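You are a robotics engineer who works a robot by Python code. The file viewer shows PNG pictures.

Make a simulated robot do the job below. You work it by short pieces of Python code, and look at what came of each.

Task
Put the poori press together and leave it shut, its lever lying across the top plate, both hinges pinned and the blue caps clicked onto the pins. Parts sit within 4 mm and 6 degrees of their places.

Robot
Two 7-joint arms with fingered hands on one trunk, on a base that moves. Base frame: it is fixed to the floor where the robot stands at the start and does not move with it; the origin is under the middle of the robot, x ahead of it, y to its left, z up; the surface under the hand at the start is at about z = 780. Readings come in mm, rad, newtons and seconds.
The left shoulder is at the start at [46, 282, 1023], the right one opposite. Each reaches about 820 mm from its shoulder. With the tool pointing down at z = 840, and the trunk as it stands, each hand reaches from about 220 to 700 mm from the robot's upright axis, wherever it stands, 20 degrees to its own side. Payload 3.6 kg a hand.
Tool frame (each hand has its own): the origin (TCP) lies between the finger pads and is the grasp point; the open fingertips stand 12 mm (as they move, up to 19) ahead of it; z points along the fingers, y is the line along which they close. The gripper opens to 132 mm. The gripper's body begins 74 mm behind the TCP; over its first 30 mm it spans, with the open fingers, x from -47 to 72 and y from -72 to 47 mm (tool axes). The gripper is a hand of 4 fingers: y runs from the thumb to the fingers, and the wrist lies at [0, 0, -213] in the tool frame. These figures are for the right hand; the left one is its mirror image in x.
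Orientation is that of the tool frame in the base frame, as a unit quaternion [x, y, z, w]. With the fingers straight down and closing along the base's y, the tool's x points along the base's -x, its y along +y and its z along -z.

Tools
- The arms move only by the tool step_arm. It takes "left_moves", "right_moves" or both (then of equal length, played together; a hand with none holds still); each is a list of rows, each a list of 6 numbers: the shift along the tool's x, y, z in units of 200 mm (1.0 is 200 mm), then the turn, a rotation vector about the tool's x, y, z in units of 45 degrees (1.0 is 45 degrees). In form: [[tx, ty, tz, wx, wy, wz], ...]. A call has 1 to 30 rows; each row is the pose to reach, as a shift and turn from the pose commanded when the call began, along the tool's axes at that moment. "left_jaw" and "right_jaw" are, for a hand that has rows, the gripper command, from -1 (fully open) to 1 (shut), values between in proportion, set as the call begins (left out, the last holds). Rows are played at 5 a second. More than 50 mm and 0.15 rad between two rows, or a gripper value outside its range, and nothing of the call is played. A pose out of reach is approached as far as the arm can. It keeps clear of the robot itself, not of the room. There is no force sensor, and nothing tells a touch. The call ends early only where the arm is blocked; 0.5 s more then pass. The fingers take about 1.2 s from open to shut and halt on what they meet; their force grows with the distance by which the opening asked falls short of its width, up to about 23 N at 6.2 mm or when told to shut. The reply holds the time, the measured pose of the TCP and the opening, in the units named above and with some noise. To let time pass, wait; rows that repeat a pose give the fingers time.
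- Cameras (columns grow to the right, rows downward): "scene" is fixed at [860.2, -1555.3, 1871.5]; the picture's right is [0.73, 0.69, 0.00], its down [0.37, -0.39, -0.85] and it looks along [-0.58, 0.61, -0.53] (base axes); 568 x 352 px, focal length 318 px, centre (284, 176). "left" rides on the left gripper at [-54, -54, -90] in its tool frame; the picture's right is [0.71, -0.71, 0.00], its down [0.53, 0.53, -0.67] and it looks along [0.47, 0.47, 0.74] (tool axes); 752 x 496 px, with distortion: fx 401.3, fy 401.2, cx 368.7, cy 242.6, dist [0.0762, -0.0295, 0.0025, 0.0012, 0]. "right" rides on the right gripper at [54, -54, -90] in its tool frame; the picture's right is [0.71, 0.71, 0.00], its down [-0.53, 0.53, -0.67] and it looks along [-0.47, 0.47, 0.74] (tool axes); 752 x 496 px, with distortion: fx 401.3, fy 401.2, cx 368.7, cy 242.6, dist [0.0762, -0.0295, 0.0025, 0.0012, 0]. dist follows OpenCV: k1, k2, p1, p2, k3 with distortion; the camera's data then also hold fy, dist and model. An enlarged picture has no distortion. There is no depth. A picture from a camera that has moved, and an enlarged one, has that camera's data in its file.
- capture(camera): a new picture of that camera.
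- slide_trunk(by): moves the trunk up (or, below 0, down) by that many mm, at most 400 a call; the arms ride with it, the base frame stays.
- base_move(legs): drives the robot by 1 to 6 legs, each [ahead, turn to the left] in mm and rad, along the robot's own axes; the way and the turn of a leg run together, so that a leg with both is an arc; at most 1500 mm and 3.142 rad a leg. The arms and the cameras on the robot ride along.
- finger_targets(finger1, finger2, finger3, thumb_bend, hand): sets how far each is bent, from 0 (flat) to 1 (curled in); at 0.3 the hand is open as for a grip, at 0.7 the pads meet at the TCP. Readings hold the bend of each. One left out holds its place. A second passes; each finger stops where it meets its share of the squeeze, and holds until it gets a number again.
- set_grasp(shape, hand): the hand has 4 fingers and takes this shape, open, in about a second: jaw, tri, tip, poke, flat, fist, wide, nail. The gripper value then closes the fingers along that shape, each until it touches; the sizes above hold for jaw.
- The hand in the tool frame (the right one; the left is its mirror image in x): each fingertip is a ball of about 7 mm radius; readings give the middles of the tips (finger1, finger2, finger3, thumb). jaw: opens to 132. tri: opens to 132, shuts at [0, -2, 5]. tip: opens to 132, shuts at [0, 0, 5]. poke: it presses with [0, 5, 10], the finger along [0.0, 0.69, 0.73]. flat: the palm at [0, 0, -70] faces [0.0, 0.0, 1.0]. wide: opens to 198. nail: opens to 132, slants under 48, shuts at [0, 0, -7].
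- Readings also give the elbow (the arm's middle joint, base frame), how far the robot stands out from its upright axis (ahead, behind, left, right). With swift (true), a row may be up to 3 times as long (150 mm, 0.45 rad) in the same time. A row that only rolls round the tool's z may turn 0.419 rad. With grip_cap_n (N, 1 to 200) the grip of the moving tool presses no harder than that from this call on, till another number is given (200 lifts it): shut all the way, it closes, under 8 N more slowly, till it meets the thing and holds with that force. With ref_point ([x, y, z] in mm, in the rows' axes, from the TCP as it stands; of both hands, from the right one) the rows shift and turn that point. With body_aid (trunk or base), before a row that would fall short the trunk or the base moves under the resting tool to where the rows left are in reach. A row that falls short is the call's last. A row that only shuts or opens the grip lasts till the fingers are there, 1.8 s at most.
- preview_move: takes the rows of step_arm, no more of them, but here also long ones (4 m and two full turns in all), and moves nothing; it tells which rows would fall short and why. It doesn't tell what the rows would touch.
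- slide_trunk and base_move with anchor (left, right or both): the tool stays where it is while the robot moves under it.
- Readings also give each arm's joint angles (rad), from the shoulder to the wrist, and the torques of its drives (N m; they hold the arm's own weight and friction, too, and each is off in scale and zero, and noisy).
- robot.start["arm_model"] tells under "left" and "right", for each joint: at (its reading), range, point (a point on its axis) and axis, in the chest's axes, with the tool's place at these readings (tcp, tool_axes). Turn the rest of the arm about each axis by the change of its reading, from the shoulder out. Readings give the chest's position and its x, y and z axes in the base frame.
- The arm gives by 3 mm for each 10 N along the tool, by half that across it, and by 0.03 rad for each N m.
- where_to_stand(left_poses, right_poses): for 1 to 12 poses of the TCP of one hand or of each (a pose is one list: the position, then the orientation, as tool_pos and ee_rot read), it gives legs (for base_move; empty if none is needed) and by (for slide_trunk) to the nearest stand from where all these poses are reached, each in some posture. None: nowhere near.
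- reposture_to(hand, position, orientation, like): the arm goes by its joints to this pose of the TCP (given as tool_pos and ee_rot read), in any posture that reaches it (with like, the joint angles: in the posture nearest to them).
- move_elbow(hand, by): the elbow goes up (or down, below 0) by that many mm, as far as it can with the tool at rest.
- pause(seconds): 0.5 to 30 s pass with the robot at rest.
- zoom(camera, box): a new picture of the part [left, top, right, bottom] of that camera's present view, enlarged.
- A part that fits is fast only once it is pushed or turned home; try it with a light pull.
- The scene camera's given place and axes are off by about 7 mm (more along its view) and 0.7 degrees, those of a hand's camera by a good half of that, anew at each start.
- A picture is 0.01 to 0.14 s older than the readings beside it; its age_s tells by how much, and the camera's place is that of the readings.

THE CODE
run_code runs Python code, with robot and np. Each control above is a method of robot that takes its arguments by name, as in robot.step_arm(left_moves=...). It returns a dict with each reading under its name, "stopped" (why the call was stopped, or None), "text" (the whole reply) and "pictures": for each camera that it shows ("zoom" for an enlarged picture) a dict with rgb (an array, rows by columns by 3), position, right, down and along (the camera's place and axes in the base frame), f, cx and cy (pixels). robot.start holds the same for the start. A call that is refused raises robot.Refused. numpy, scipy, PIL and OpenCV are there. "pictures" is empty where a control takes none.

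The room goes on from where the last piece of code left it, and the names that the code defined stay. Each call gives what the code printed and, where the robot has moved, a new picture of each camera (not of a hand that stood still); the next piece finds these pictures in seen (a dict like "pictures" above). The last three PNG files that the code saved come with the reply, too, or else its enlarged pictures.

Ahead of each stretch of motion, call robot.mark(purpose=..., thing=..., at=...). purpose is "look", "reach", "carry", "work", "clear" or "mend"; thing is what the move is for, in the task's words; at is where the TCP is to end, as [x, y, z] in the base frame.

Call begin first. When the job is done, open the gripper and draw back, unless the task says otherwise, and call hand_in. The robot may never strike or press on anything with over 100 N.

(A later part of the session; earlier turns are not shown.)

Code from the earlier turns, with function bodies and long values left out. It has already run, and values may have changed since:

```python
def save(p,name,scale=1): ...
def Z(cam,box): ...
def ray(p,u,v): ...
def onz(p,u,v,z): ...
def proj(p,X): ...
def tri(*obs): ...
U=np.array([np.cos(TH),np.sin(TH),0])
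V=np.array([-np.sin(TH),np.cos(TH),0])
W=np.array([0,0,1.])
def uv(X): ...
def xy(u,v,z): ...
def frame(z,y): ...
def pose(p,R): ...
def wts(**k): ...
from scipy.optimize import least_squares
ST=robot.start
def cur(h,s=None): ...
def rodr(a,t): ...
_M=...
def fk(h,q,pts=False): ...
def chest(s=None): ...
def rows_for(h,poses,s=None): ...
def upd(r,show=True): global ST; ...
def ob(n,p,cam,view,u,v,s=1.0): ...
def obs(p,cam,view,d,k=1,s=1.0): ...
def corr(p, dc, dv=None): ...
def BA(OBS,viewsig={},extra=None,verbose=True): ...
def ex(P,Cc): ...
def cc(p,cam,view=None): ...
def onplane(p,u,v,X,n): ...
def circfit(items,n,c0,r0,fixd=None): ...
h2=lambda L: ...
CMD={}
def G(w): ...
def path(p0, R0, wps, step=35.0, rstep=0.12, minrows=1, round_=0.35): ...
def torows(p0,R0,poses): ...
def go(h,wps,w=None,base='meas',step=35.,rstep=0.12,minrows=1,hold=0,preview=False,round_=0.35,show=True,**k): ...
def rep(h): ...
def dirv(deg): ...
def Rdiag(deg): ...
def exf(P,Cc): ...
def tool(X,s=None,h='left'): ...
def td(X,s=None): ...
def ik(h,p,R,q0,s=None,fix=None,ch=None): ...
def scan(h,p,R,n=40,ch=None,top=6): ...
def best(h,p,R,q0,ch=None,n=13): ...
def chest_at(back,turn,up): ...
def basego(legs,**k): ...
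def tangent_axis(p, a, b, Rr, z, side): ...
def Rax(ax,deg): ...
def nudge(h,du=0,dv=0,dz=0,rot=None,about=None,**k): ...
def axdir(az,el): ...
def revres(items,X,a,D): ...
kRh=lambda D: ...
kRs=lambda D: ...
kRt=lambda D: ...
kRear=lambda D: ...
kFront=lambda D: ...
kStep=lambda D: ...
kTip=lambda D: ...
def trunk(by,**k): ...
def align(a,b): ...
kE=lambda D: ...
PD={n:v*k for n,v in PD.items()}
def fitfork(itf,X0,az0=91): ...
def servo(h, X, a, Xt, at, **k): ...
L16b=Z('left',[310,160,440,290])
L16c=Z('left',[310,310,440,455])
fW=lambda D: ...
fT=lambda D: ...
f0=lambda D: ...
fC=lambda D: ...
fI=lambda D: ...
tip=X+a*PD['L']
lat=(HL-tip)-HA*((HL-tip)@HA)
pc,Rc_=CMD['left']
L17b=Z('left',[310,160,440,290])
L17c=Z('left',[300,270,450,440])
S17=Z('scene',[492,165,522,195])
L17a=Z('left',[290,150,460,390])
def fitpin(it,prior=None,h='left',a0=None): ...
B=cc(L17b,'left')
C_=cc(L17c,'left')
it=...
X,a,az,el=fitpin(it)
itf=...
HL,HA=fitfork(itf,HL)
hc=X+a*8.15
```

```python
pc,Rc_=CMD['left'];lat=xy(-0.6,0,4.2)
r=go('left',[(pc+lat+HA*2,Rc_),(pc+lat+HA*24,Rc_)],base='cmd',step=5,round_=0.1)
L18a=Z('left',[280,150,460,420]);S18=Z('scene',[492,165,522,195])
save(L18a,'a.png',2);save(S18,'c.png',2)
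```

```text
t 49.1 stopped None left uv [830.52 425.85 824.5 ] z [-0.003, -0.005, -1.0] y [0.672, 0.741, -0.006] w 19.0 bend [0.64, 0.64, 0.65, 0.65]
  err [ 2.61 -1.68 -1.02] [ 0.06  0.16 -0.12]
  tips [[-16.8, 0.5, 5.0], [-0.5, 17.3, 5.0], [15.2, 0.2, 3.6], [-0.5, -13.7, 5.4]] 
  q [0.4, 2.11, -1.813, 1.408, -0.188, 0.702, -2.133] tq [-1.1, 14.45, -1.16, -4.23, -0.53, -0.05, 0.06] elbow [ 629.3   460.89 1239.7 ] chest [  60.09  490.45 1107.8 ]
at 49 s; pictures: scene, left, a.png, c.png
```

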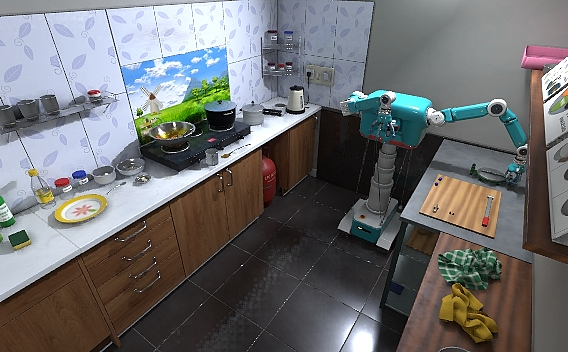

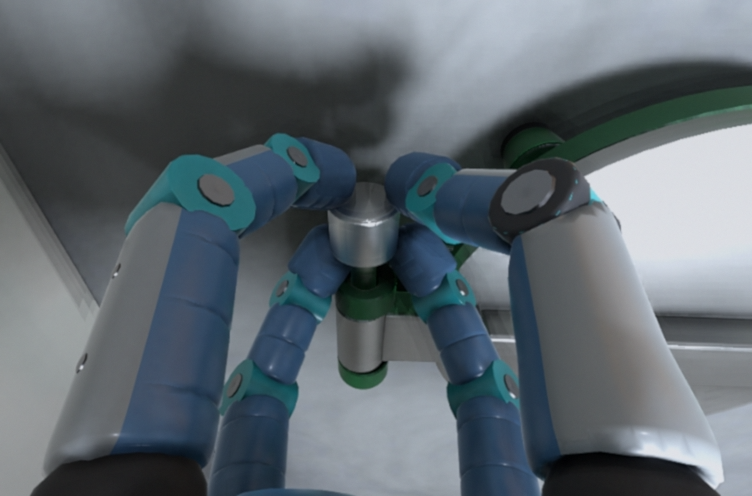

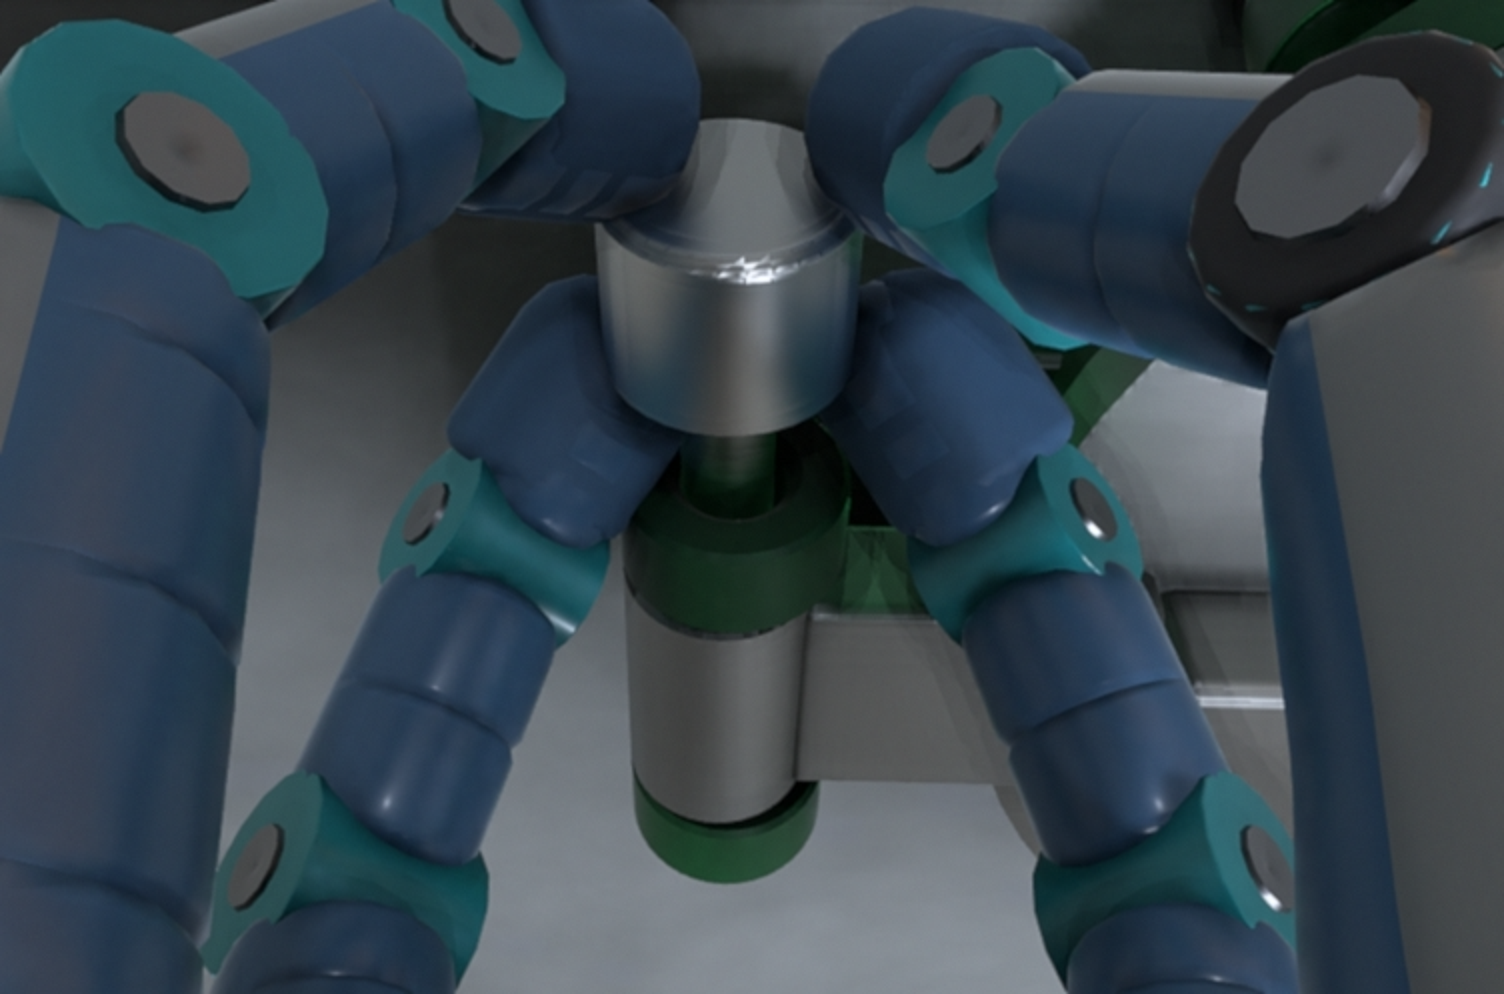

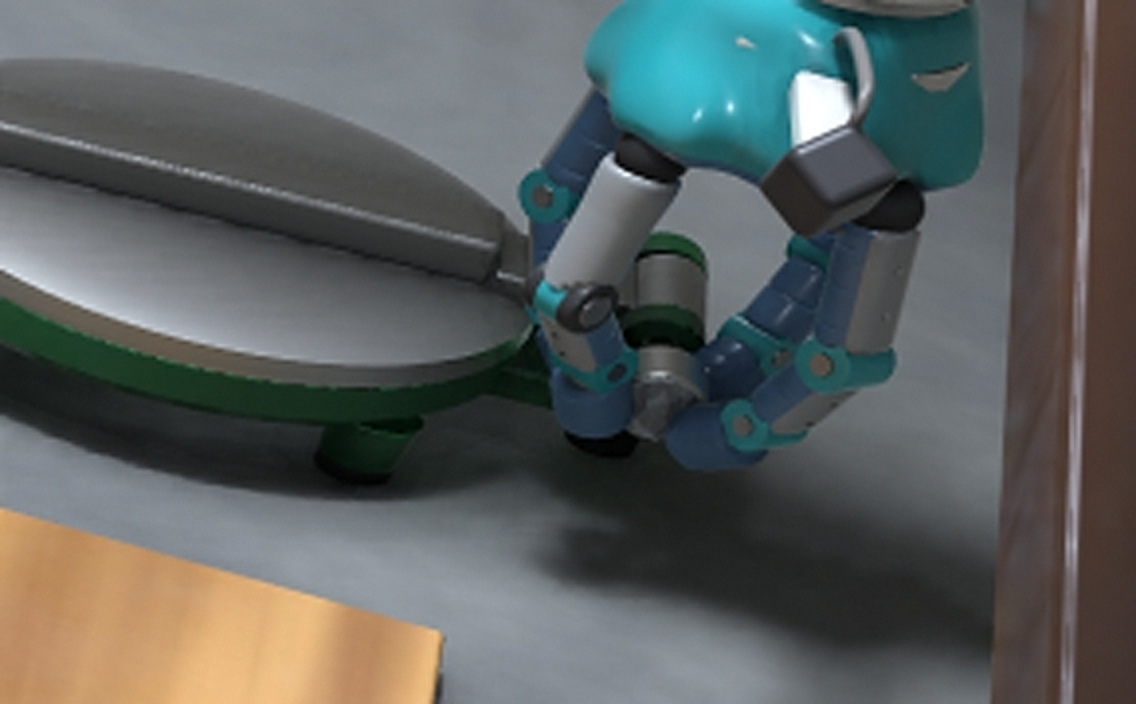

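```python
def fing(h,**k):
    r=upd(robot.finger_targets(hand=h,**k),False);print(r['stopped'],r[h+'_bend'],r[h+'_fingertips'],r[h+'_joint torques']);return r
r=fing('left',finger2=0.55,finger3=0.595)
r=fing('left',finger1=0.73,thumb_bend=0.73)
L19a=Z('left',[280,150,460,420]);S19=Z('scene',[492,165,522,195])
save(L19a,'a.png',2);save(S19,'c.png',2)
```

```text
None [0.73, 0.57, 0.6, 0.67] [[-5.3, -0.8, -1.4], [0.1, 28.5, 4.9], [23.9, 0.0, 4.8], [-0.4, -7.5, 1.1]] [0.08, 15.08, -0.1, -4.02, -0.12, 0.07, 0.05]
None [0.71, 0.55, 0.59, 0.69] [[-6.5, 0.1, 3.3], [0.3, 30.6, 5.6], [23.9, 0.0, 4.8], [-0.1, -6.4, 5.7]] [0.05, 14.57, -0.13, -4.01, -0.13, 0.06, 0.05]
at 52 s; pictures: scene, left, a.png, c.png
```

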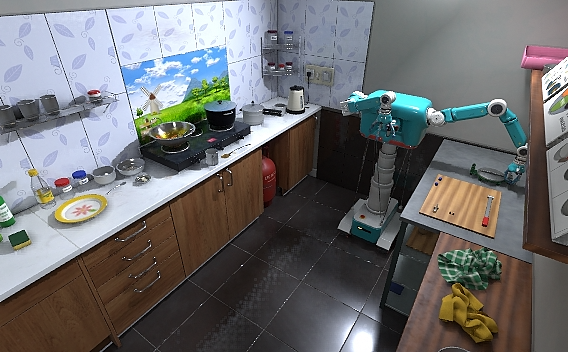

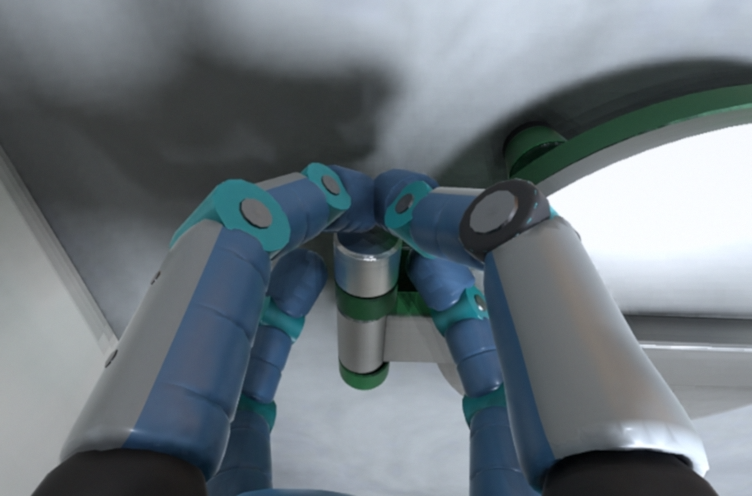

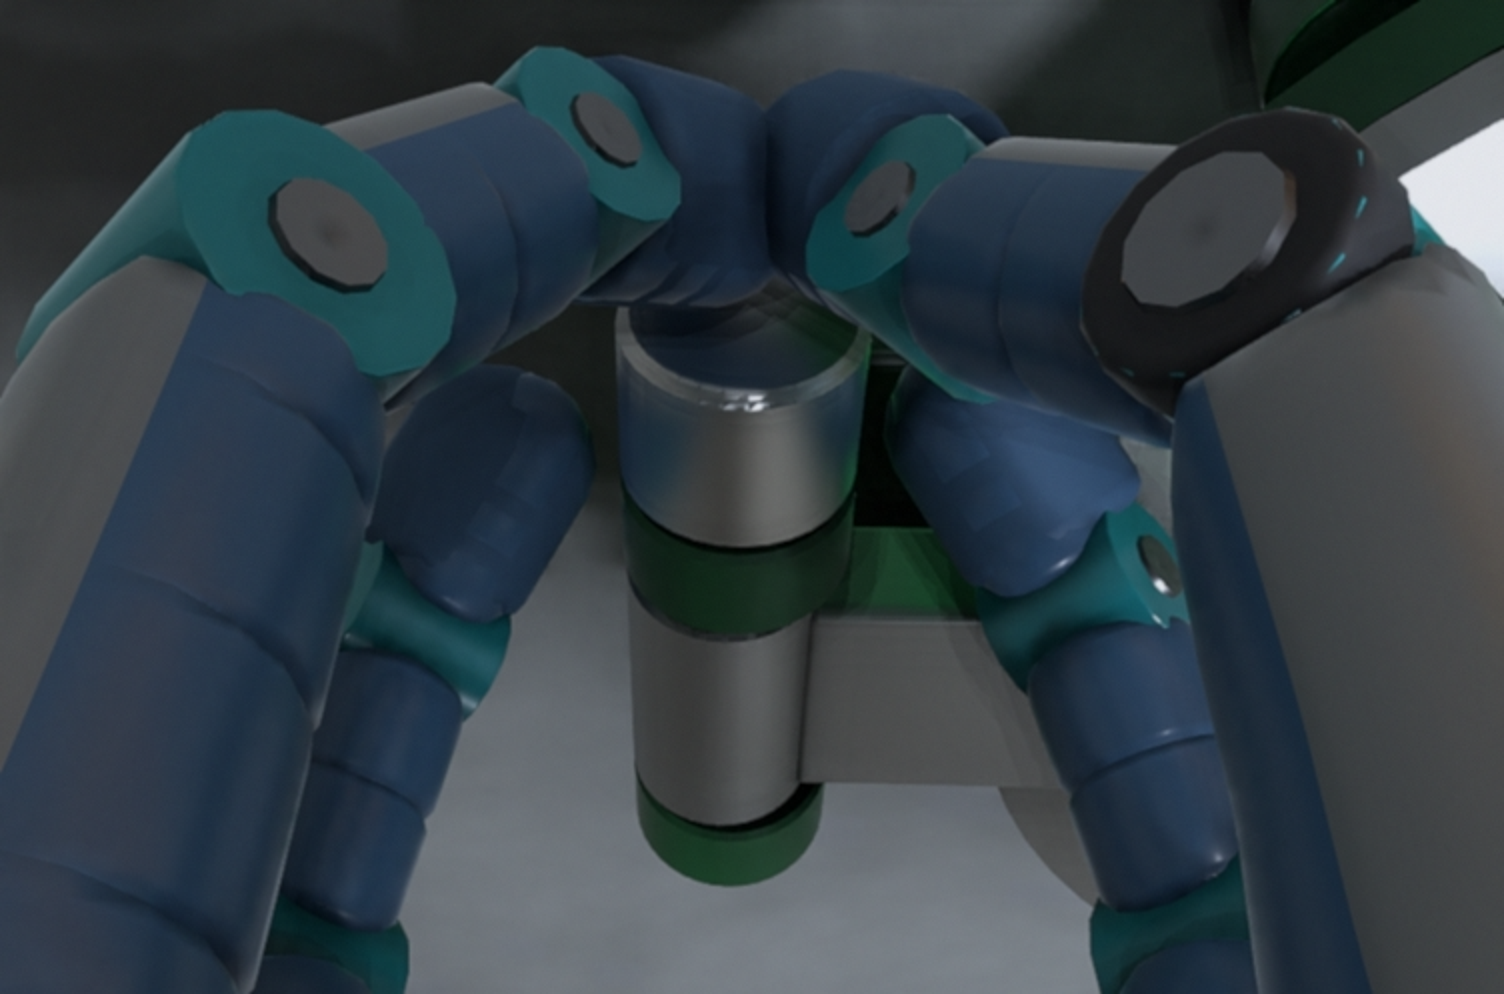

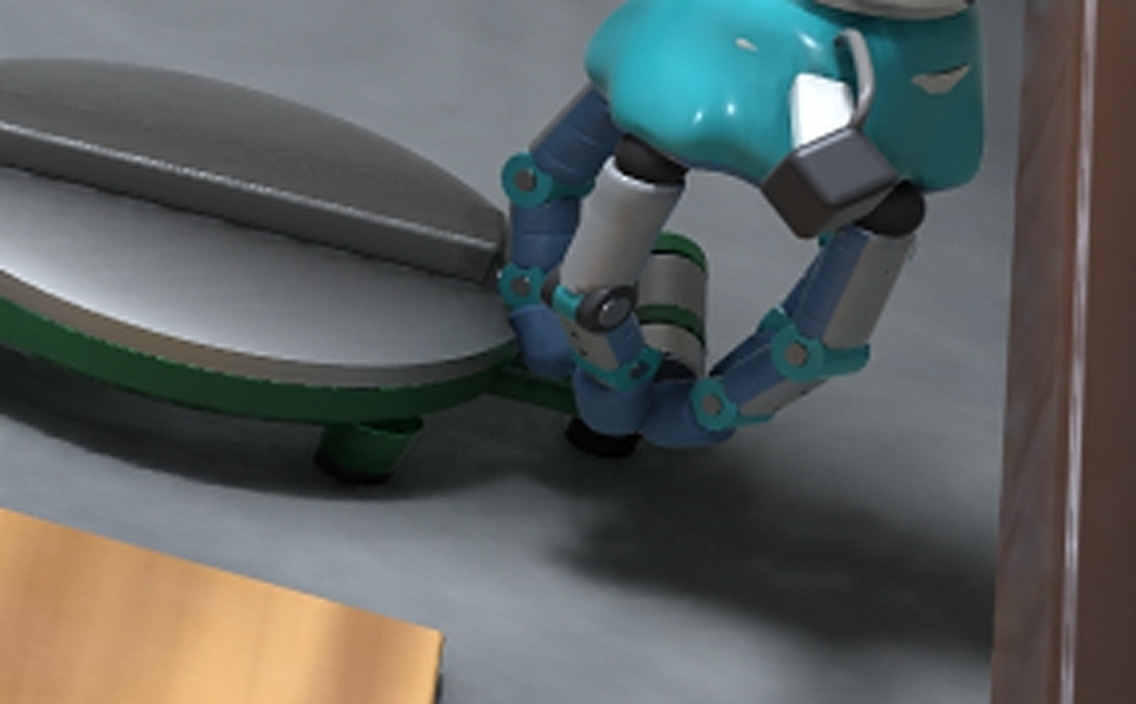

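```python
L19b=Z('left',[320,225,420,335]);save(L19b,'b.png',2)
A=cc(L19a,'left')
it=[(A,'rim',kRear,[(745,390)]),(A,'side',kRh,[(616,340),(621,450),(869,340),(859,450)]),(A,'rim',kFront,[(740,542)])]
itf=[(A,'side',kE,[(625,540),(850,540),(637,795),(823,795)]),(A,'rim',fW,[(731,886)]),(A,'rim',fT,[(735,636)]),(A,'rim',fI,[(731,835)])]
HL,HA=fitfork(itf,HL)
for s0 in (0,):
    s=least_squares(lambda x:revres([it[0],it[2]],HL-HA*x[0]+W*x[1],HA,PD)+[x[1]/3],[17,0]);print(s.x,s.fun)
```

```text
hole [830.87 448.32 821.18] 90.85600986472676 0.38
[18.14  0.04] [-0.03  0.04  0.01]
at 52 s; pictures: b.png
```

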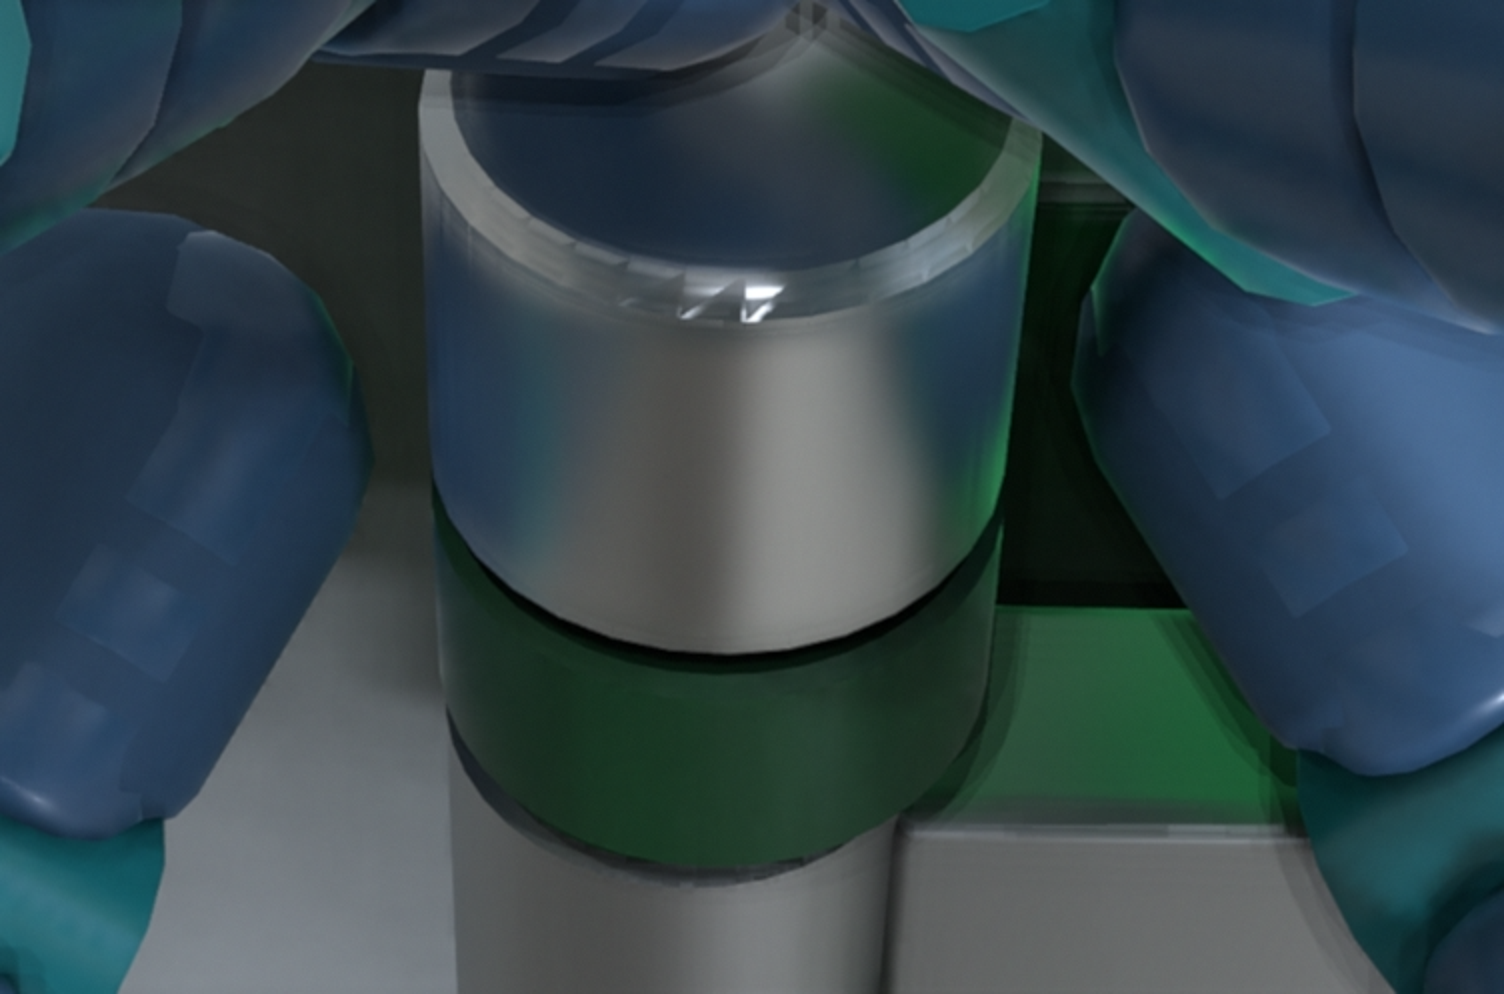

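```python
pc,Rc_=CMD['left']
r=nudge('left',*uv(HA*2.0),step=3)
L20b=Z('left',[320,225,420,335]);save(L20b,'b.png',2)
def Rcap(alpha,az=91):  # hand leaning to the camera's side by alpha over an upright cap
    return Rax(np.cross(dirv(az),W),alpha)@Rdiag(az)
print(uv(Rcap(12)[:,2]))
Qf=Rax(np.cross(HA,W),-90);print(uv((Qf@Rcap(12))[:,2]))
c,C=chest();bx=np.array(ST['robot x, y, heading'][:2]+[0]);qn=np.array(ST['left_joint angles'])
def margins(p,R,ch,n=14):
    rg=_M['left']['rg'];rng=np.random.default_rng(1);out=[]
    for i in range(n):
        m,q,e=best('left',p,R,rng.uniform(rg[:,0],rg[:,1]),ch=ch)
        if e is not None and not any(np.abs(q-o[1]).max()<0.5 for o in out): out.append((m,q,e))
    return sorted(out,key=lambda o:-o[0])
for back,up in [(0,0),(0,-80),(150,0)]:
    print('back',back,'up',up);ch=chest_at(back,0,up)
    for k,(p,R) in dict(cap2=(xy(462,258,805),Rcap(12)),far=(xy(829,535,824),Qf@Rcap(12)),near=(xy(619,535,842),Qf@Rcap(12))).items():
        print(' ',k)
        for m,q,e in margins(p,R,ch,10)[:4]: print('    %.2f'%m,q,e)
```

```text
t 52.2 stopped None left uv [831.03 428.5  824.1 ] z [-0.004, -0.007, -1.0] y [0.672, 0.741, -0.008] w 0.0 bend [0.71, 0.55, 0.6, 0.69]
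  err [ 3.15 -1.03 -1.42] [-0.04  0.22 -0.12]
  tips [[-6.5, 0.1, 3.3], [0.3, 30.6, 5.6], [23.9, 0.0, 4.8], [-0.1, -6.4, 5.7]] 
  q [0.401, 2.11, -1.822, 1.403, -0.176, 0.703, -2.143] tq [-1.41, 15.06, -1.34, -4.12, -0.61, 0.11, -0.01] elbow [ 629.3   460.89 1239.7 ] chest [  59.2   491.13 1107.1 ]
[-0.    0.21 -0.98]
[ 0.01 -0.98 -0.21]
back 0 up 0
  cap2
    0.21 [-0.94  2.32  0.3   2.26 -1.38  0.74 -0.  ] [ 580.  329. 1252.]
    0.19 [-0.03  1.48 -0.25  2.33 -1.71  1.54  0.04] [ 650.  427. 1070.]
    0.16 [ 1.73 -0.19  2.33  2.35  1.72  1.25 -2.56] [ 192.  162. 1101.]
    0.15 [ 1.53  1.75 -2.1   2.36 -1.65  1.04  0.08] [ 630.  363. 1196.]
  far
  near
    0.33 [-0.79 -0.07  1.47  1.66 -0.98  1.65 -2.33] [330. 699. 895.]
    0.14 [1.97 2.42 2.21 1.48 1.13 1.87 2.3 ] [ 607.  592. 1133.]
    0.14 [ 1.97  2.42  2.21  1.48 -2.02 -1.87 -0.84] [ 607.  592. 1133.]
    0.06 [-0.97  1.5  -1.23  1.66  1.25  1.95  2.19] [ 636.  576. 1121.]
back 0 up -80
  cap2
    0.14 [-0.25  2.07 -0.02  2.37 -1.27  1.15 -0.06] [ 616.  406. 1166.]
    0.10 [-0.33  2.42 -0.12  2.36  2.1  -0.8   2.9 ] [ 551.  370. 1240.]
    0.09 [ 1.98 -0.11  2.27  2.42 -1.72 -1.2   0.6 ] [ 193.  166. 1108.]
    0.09 [ 1.98 -0.1   2.27  2.43  1.43  1.2  -2.55] [ 193.  166. 1108.]
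  far
    0.30 [-0.83  0.71  1.37  0.75 -0.83  1.71 -2.46] [548. 671. 907.]
    0.08 [-1.01  1.38 -0.93  0.74 -1.73 -1.92 -0.05] [ 626.  601. 1022.]
  near
    0.33 [-0.8  -0.04  1.64  1.83 -0.92  1.67 -2.07] [337. 705. 821.]
    0.00 [1.62 2.25 2.38 1.68 1.11 2.01 2.26] [ 617.  559. 1110.]
    0.00 [ 1.62  2.25  2.38  1.68 -2.04 -2.01 -0.88] [ 617.  559. 1110.]
back 150 up 0
  cap2
    0.68 [ 1.37  1.42 -1.73  1.84 -1.39  1.2  -0.13] [ 602.  421. 1159.]
    0.58 [ 0.95  1.39 -1.17  1.83 -1.53  1.42 -0.1 ] [ 617.  442. 1103.]
    0.25 [ 1.74 -0.16  2.25  1.83 -1.66 -1.29  1.11] [ 207.  307. 1112.]
    0.25 [ 1.74 -0.16  2.25  1.83  1.48  1.29 -2.03] [ 207.  307. 1112.]
  far
    0.57 [-0.51  0.59  1.29  1.03 -1.09  1.43 -2.38] [539. 758. 905.]
    0.43 [-0.69  1.51 -0.98  1.02 -1.77 -1.58 -0.24] [ 653.  685. 1093.]
    0.17 [ 2.59  2.39  2.02  0.74 -1.78 -1.63 -0.14] [ 631.  674. 1071.]
    0.11 [-0.56  1.54 -1.21  1.03  1.47  1.64  2.9 ] [ 655.  670. 1090.]
  near
    0.34 [-0.75 -0.06  1.18  2.01 -1.13  1.21 -2.16] [340. 832. 878.]
    0.33 [2.25 2.11 2.12 1.87 1.37 1.68 2.16] [ 644.  649. 1158.]
    0.33 [ 2.25  2.11  2.12  1.87 -1.77 -1.68 -0.98] [ 644.  649. 1159.]
    0.30 [-0.72  1.76 -1.2   2.01  1.44  1.71  2.12] [ 656.  643. 1155.]
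at 52 s; pictures: scene, b.png
```

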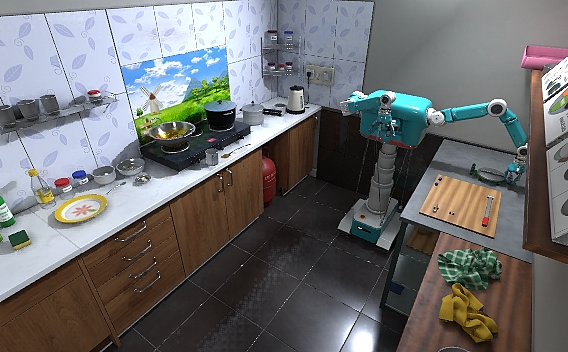

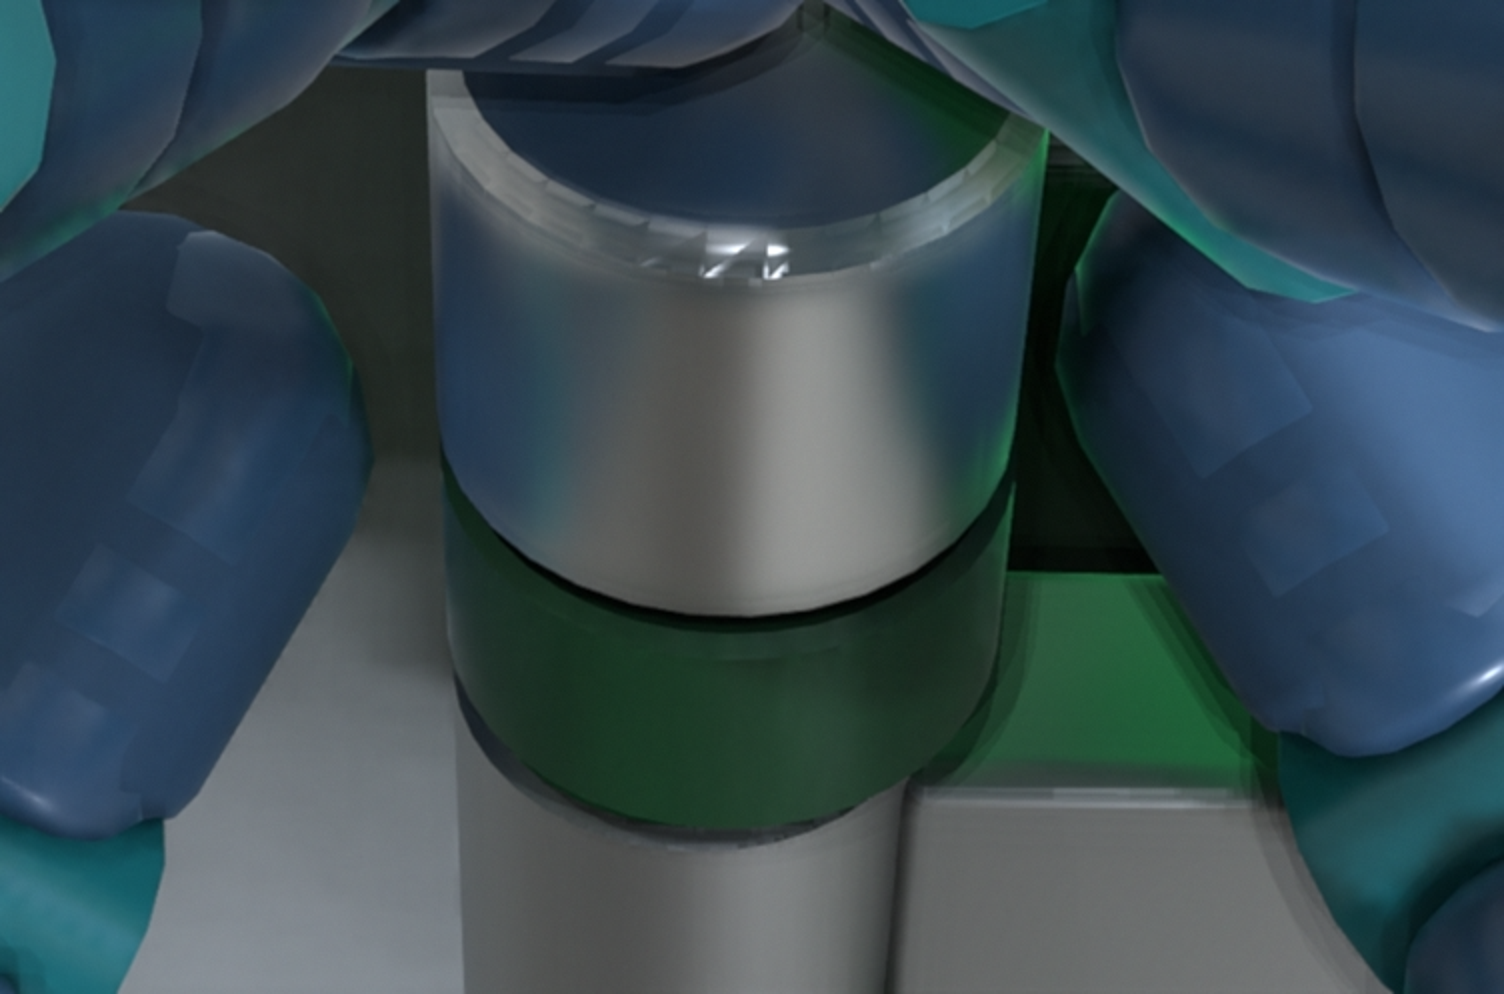

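```python
pc,Rc_=CMD['left']
robot.mark(purpose='clear',thing='hinge pin',at=[float(x) for x in pc+[0,0,60]-HA*5])
r=go('left',[(pc-HA*5+[0,0,5],Rc_),(pc-HA*5+[0,0,60],Rc_)],base='cmd',step=18,round_=0.1)
robot.mark(purpose='reach',thing='blue cap',at=[float(x) for x in xy(462,258,805)])
r=basego([[-140,0]]);rep('left')
```

```text
t 53.6 stopped None left uv [830.67 422.46 885.1 ] z [-0.003, -0.005, -1.0] y [0.673, 0.739, -0.006] w 0.0 bend [0.71, 0.55, 0.59, 0.69]
  err [ 2.72 -2.08 -0.42] [ 0.06  0.16 -0.23]
  tips [[-6.5, 0.1, 3.3], [0.3, 30.6, 5.6], [23.7, 0.0, 4.6], [-0.1, -6.4, 5.7]] 
  q [0.429, 2.248, -1.752, 1.436, -0.297, 0.822, -2.053] tq [-0.25, 14.1, 0.19, -4.1, -0.07, 0.11, -0.01] elbow [ 609.09  477.45 1272.2 ] chest [  60.28  491.43 1108.2 ]
base [-55.0, 643.4, -1.419] [ 68.78 642.07   0.  ] -92.30271112906382 None
t 55.5 stopped None left uv [835.61 563.71 883.8 ] z [-0.003, -0.005, -1.0] y [0.675, 0.738, -0.006] w 0.0 bend [0.71, 0.55, 0.59, 0.69]
  err [ 0.99 -0.28 -1.72] [ 0.06  0.16 -0.22]
  tips [[-6.5, 0.1, 3.3], [0.3, 30.6, 5.6], [23.7, 0.0, 4.6], [-0.1, -6.4, 5.7]] 
  q [0.429, 2.246, -1.752, 1.436, -0.297, 0.822, -2.053] tq [-0.48, 14.11, 0.5, -4.2, -0.18, 0.09, 0.08] elbow [ 613.21  619.17 1278.3 ] chest [  66.56  632.22 1107.7 ]
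at 55 s; pictures: scene, right, left
```

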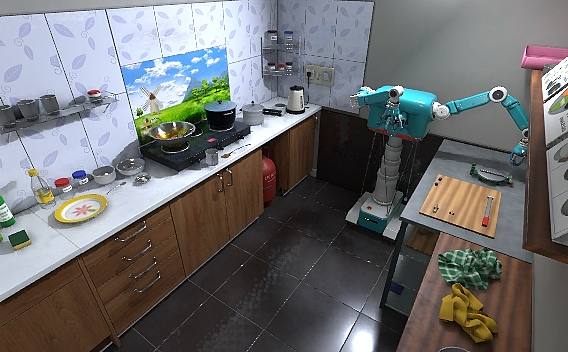

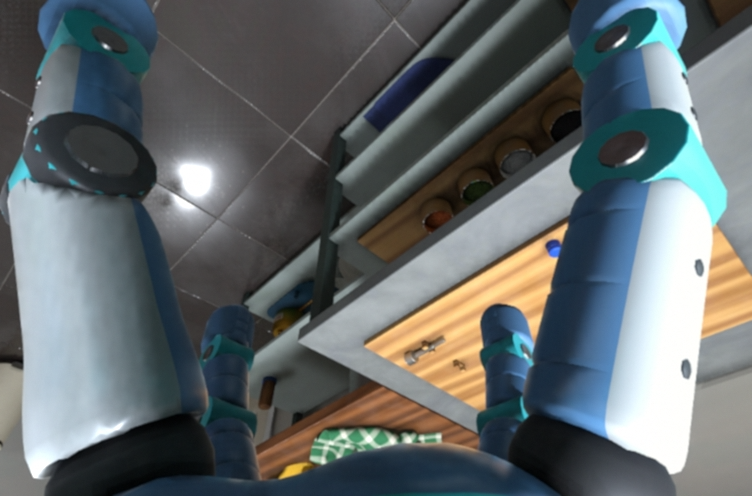

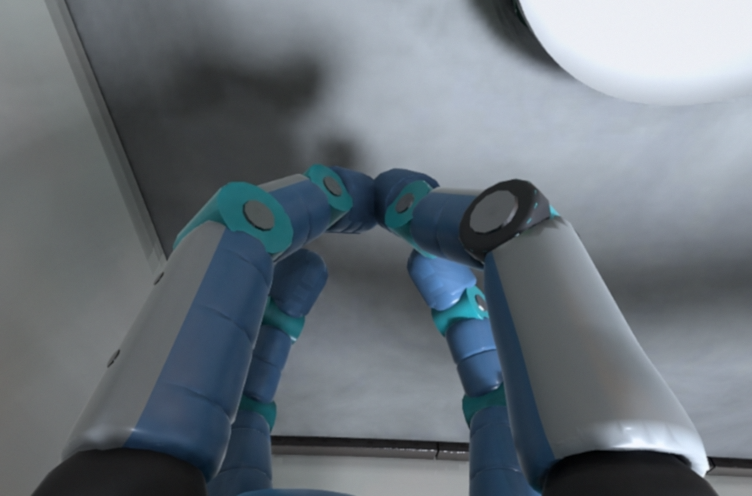

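```python
A=cc(seen['left'],'left')
print('side edge',[uv(onz(A,u,v,779)).round() for u,v in [(78,5),(165,258)]],'far edge',[uv(onz(A,u,v,779)).round() for u,v in [(280,436),(460,443)]])
S21=Z('scene',[465,150,525,195]);save(S21,'a.png',2)
sc=cc(seen['scene'],'scene','S')
for z in (1300,1400,1500,1600): print('shelf',z,uv(onz(sc,531,72,z)).round(),uv(onz(sc,524,247,z)).round())
Rc12=Rcap(12);cp=xy(461.9,257.8,800)
hov=cp-Rc12[:,2]*55
pc,Rc_=cur('left')
go('left',[(hov+[0,0,25]+(pc-hov)*[.15,.15,0],Rc12),(hov,Rc12),(cp-Rc12[:,2]*5,Rc12)],step=40,preview=True)
```

```text
side edge [array([959., 536., 779.]), array([967., 681., 779.])] far edge [array([919., 945., 779.]), array([723., 949., 779.])]
shelf 1300 [ 776. 1236. 1300.] [ 738. -873. 1300.]
shelf 1400 [ 736.  724. 1400.] [  705. -1015.  1400.]
shelf 1500 [ 695.  211. 1500.] [  671. -1158.  1500.]
shelf 1600 [ 655. -301. 1600.] [  637. -1301.  1600.]
17 rows: every row is in reach
left fingertips at the last pose, as now bent (base frame): [[410.0, 338.0, 801.0], [422.0, 367.0, 806.0], [384.0, 354.0, 805.0], [401.0, 335.0, 800.0]]
at 55 s; pictures: scene, a.png
```

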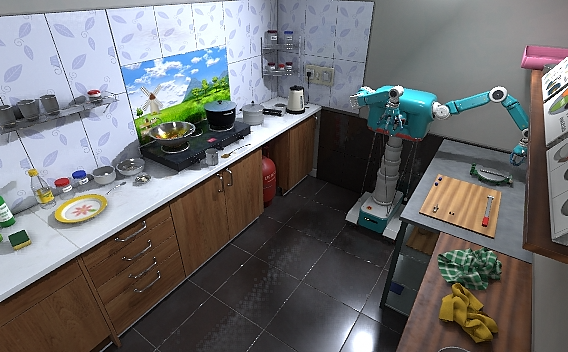

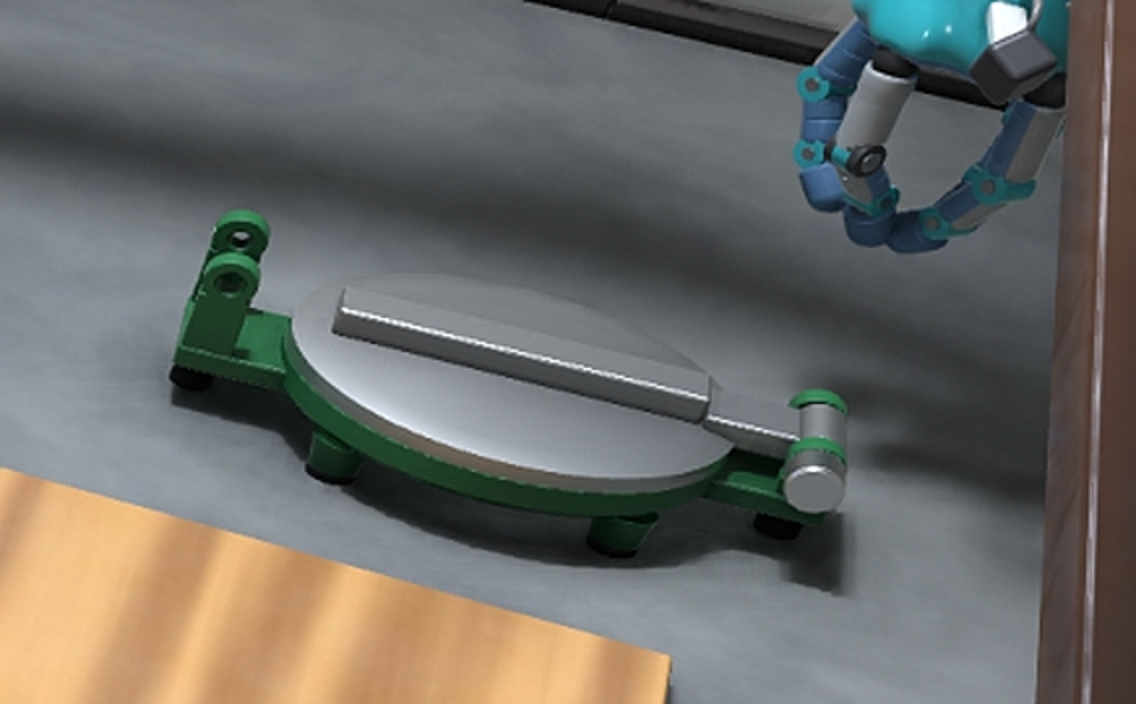

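```python
r=go('left',[(hov+[0,0,25]+(pc-hov)*[.15,.15,0],Rc12),(hov,Rc12)],w=48,step=40)
L22a=Z('left',[300,120,450,280]);save(L22a,'a.png',2)
```

```text
t 59.0 stopped None left uv [462.12 245.43 853.3 ] z [-0.001, 0.205, -0.979] y [0.697, 0.702, 0.146] w 47.1 bend [0.56, 0.55, 0.56, 0.56]
  err [ 0.02 -0.93 -0.5 ] [-0.18 -0.12 -0.2 ]
  tips [[-30.2, 0.7, 5.1], [0.3, 30.6, 5.6], [30.9, -0.2, 5.4], [-0.2, -30.7, 5.5]] 
  q [-1.08, 2.557, 0.602, 1.714, -0.88, 0.984, -0.393] tq [10.78, 0.43, 2.29, -2.41, -0.1, 0.08, -0.01] elbow [ 534.93  407.72 1251.4 ] chest [  66.52  632.02 1107.4 ]
at 59 s; pictures: scene, left, a.png
```

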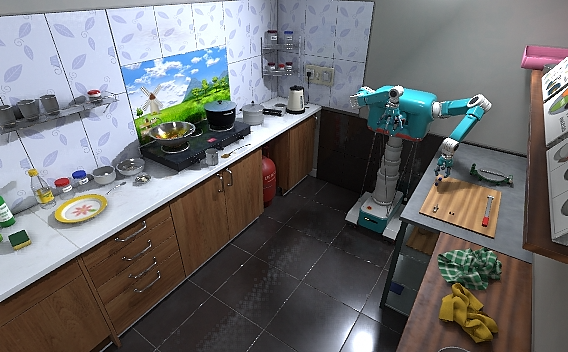

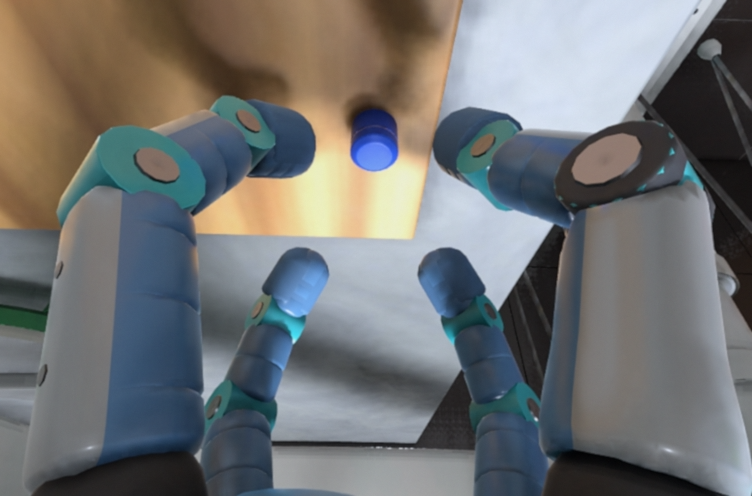

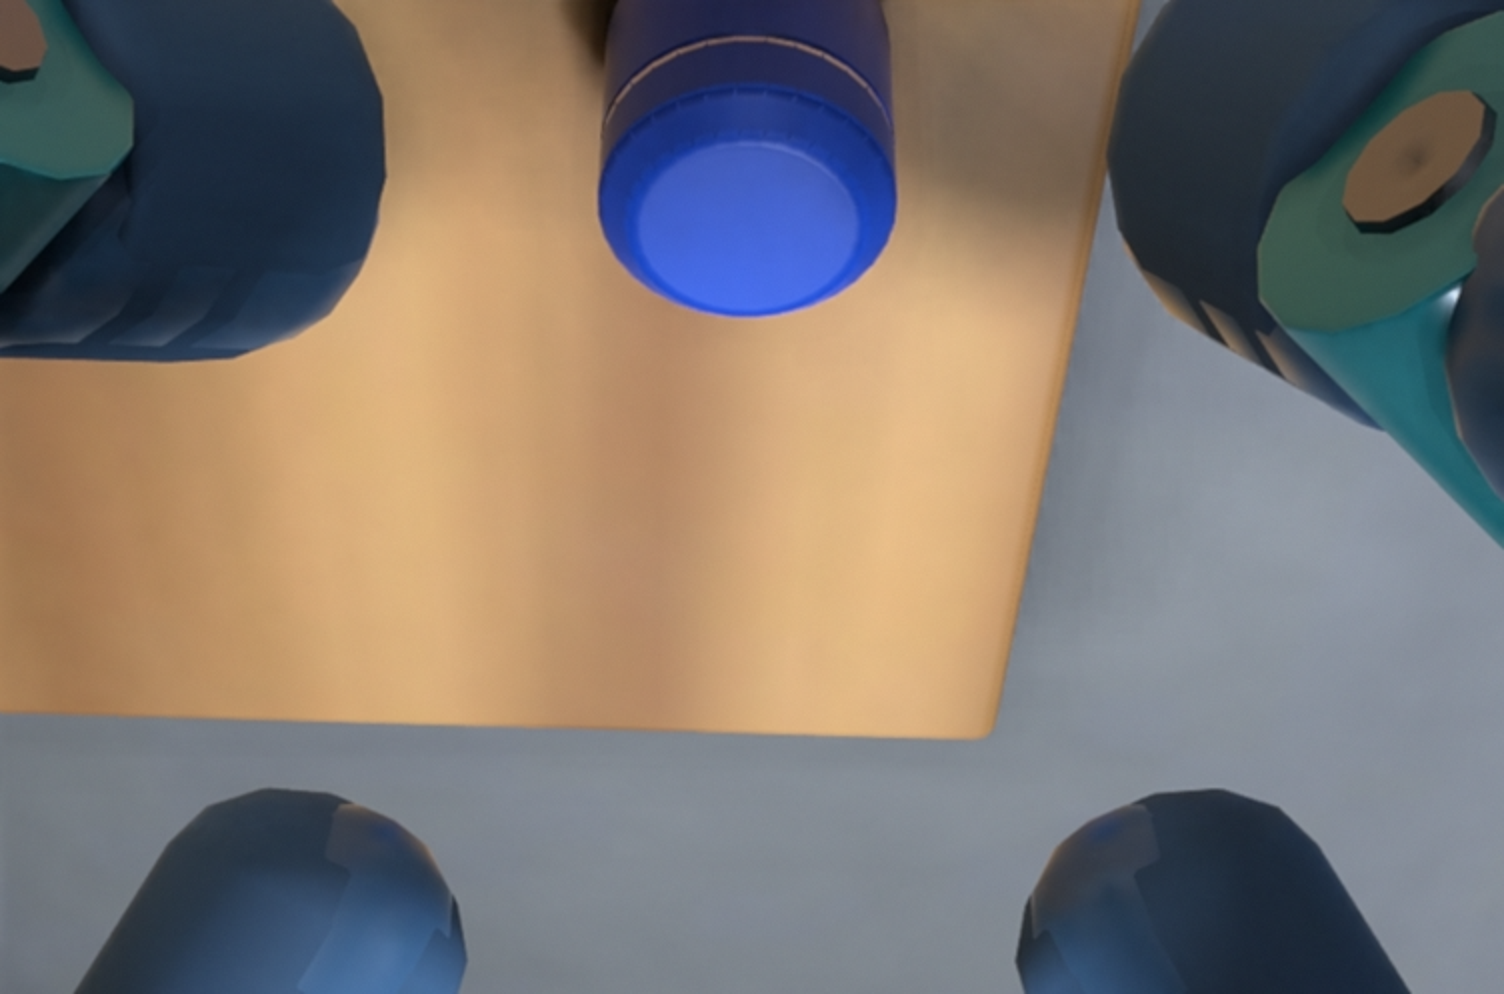

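```python
L22b=Z('left',[325,95,425,185]);save(L22b,'a.png',2);ST22=ST
```

```text
at 59 s; pictures: a.png
```

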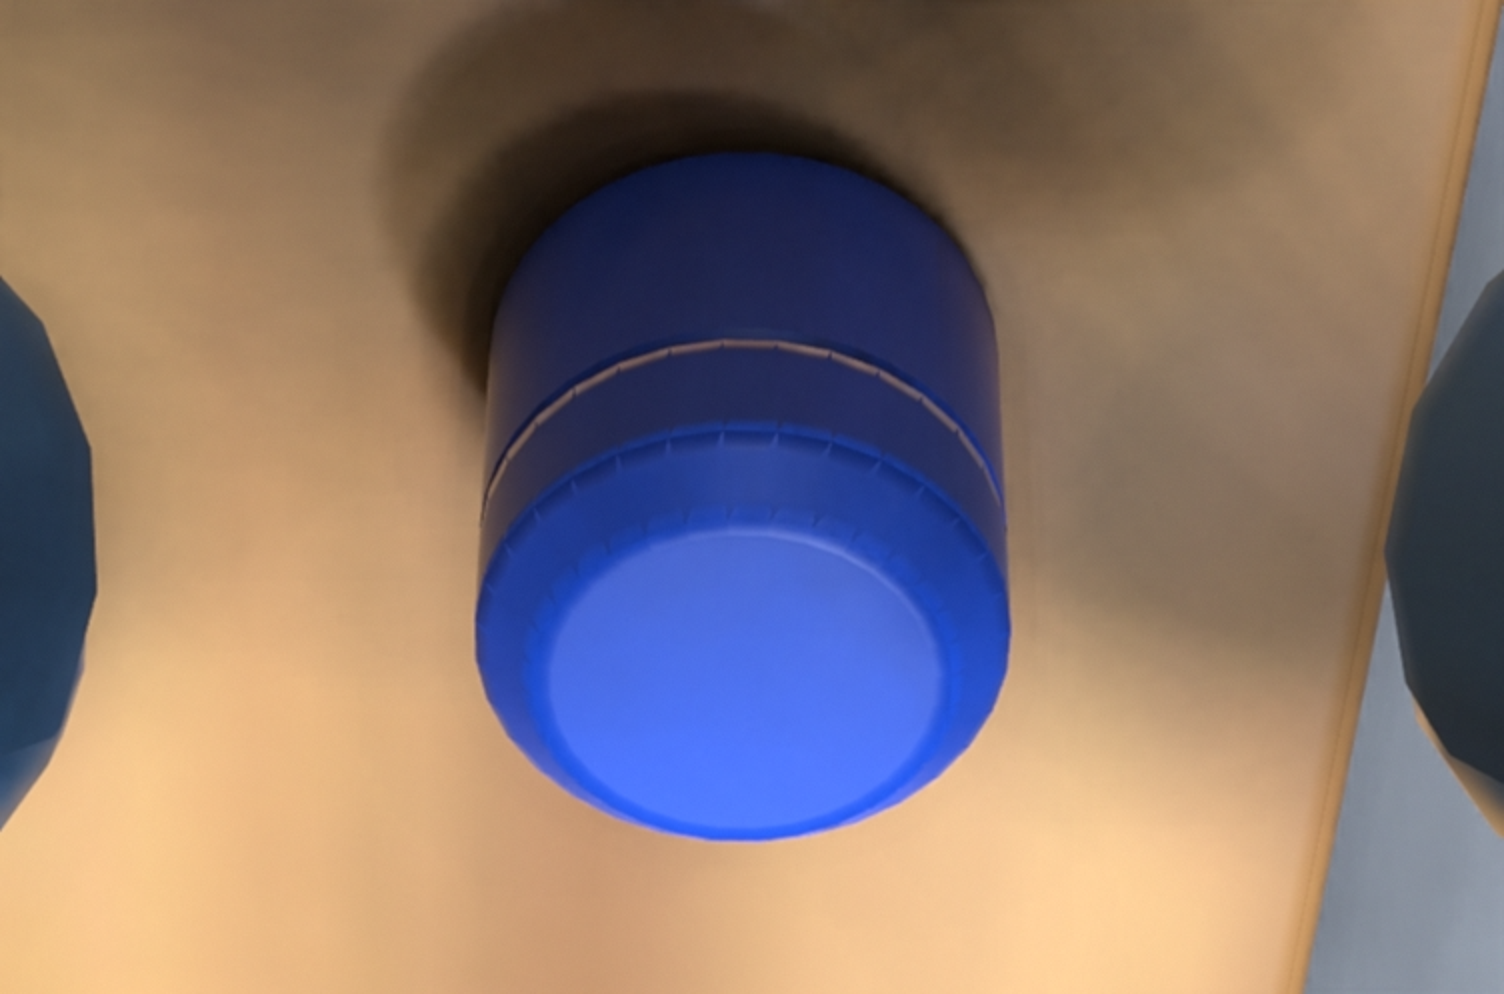

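```python
A=cc(L22b,'left')
cB=lambda D:(0,D['R']);cG=lambda D:(D['sg'],D['R']);cC=lambda D:(D['sc'],D['R']);cT=lambda D:(D['H'],D['Rt'])
it=[(A,'rim',cB,[(748,153)]),(A,'rim',cG,[(748,340)]),(A,'rim',cC,[(748,425)]),(A,'rim',cT,[(549,680),(943,680),(747,531),(745,827)]),(A,'side',kE,[(489,380),(998,380),(476,625),(1010,625)])]
ck=['R','sg','sc','H','Rt']
for zb in (789,790):
    s=least_squares(lambda x:revres(it,x[:3],W,dict(zip(ck,x[3:])))+[x[2]-zb],np.r_[cp-[0,0,10],9,11,15,17,6.6]);print(uv(s.x[:3]),dict(zip(ck,s.x[3:].round(2))),np.abs(s.fun).max().round(2))
k=9/s.x[3];CD=dict(zip(ck,s.x[3:]*k));print(CD)
s=least_squares(lambda x:revres(it,x[:3],W,CD),s.x[:3]);CX=s.x;print('R=9 ->',uv(CX))
pc,Rc_=cur('left');Rf=Qf@Rc12
gcap=CX+W*10.5-Rc12[:,2]*5
pre=xy(829.3,540,826)
wp=[(gcap,Rc12),(gcap+[0,0,70],Rc12),(pre+xy(-60,0,90),Rf),(pre,Rf)]
go('left',wp,step=45,rstep=0.145,preview=True)
```

```text
[461.38 259.61 789.  ] {'R': np.float64(9.13), 'sg': np.float64(10.16), 'sc': np.float64(14.52), 'H': np.float64(16.69), 'Rt': np.float64(6.64)} 0.13
[461.39 258.83 790.  ] {'R': np.float64(9.06), 'sg': np.float64(10.09), 'sc': np.float64(14.41), 'H': np.float64(16.56), 'Rt': np.float64(6.59)} 0.13
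{'R': np.float64(9.0), 'sg': np.float64(10.013609651395766), 'sc': np.float64(14.311459803749269), 'H': np.float64(16.442037163473557), 'Rt': np.float64(6.543238161574629)}
R=9 -> [461.4  258.09 790.95]
19 rows: every row is in reach
left fingertips at the last pose, as now bent (base frame): [[732.0, 686.0, 847.0], [731.0, 695.0, 805.0], [689.0, 685.0, 806.0], [690.0, 676.0, 848.0]]
at 59 s; pictures: scene
```

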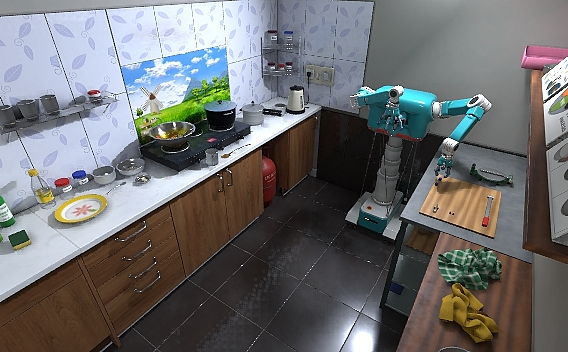

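```python
p_,R_=cur('left');gcap=CX+W*11.3-Rc12[:,2]*5
pc,Rc_=CMD['left'];d=gcap-p_;print(uv(d))
r=go('left',[(pc+d-Rc12[:,2]*20,Rc_),(pc+d,Rc_)],w=34,base='cmd',step=13)
L23b=Z('left',[305,160,445,280]);save(L23b,'a.png',2);ST23=ST
```

```text
[ -0.7   11.62 -46.16]
5 rows: left hand would fall short: row 4, 5 (row 4: joint 1, 2 at its end (1 is at the shoulder); short by 13.0 mm and 0.0 rad; another posture of the arm reaches the last pose; with body_aid the robot looks for a place from which the rows are in reach)
left fingertips at the last pose, as now bent (base frame): [[429.0, 326.0, 799.0], [421.0, 368.0, 808.0], [379.0, 358.0, 808.0], [387.0, 317.0, 799.0]]
at 59 s; pictures: scene, a.png
```

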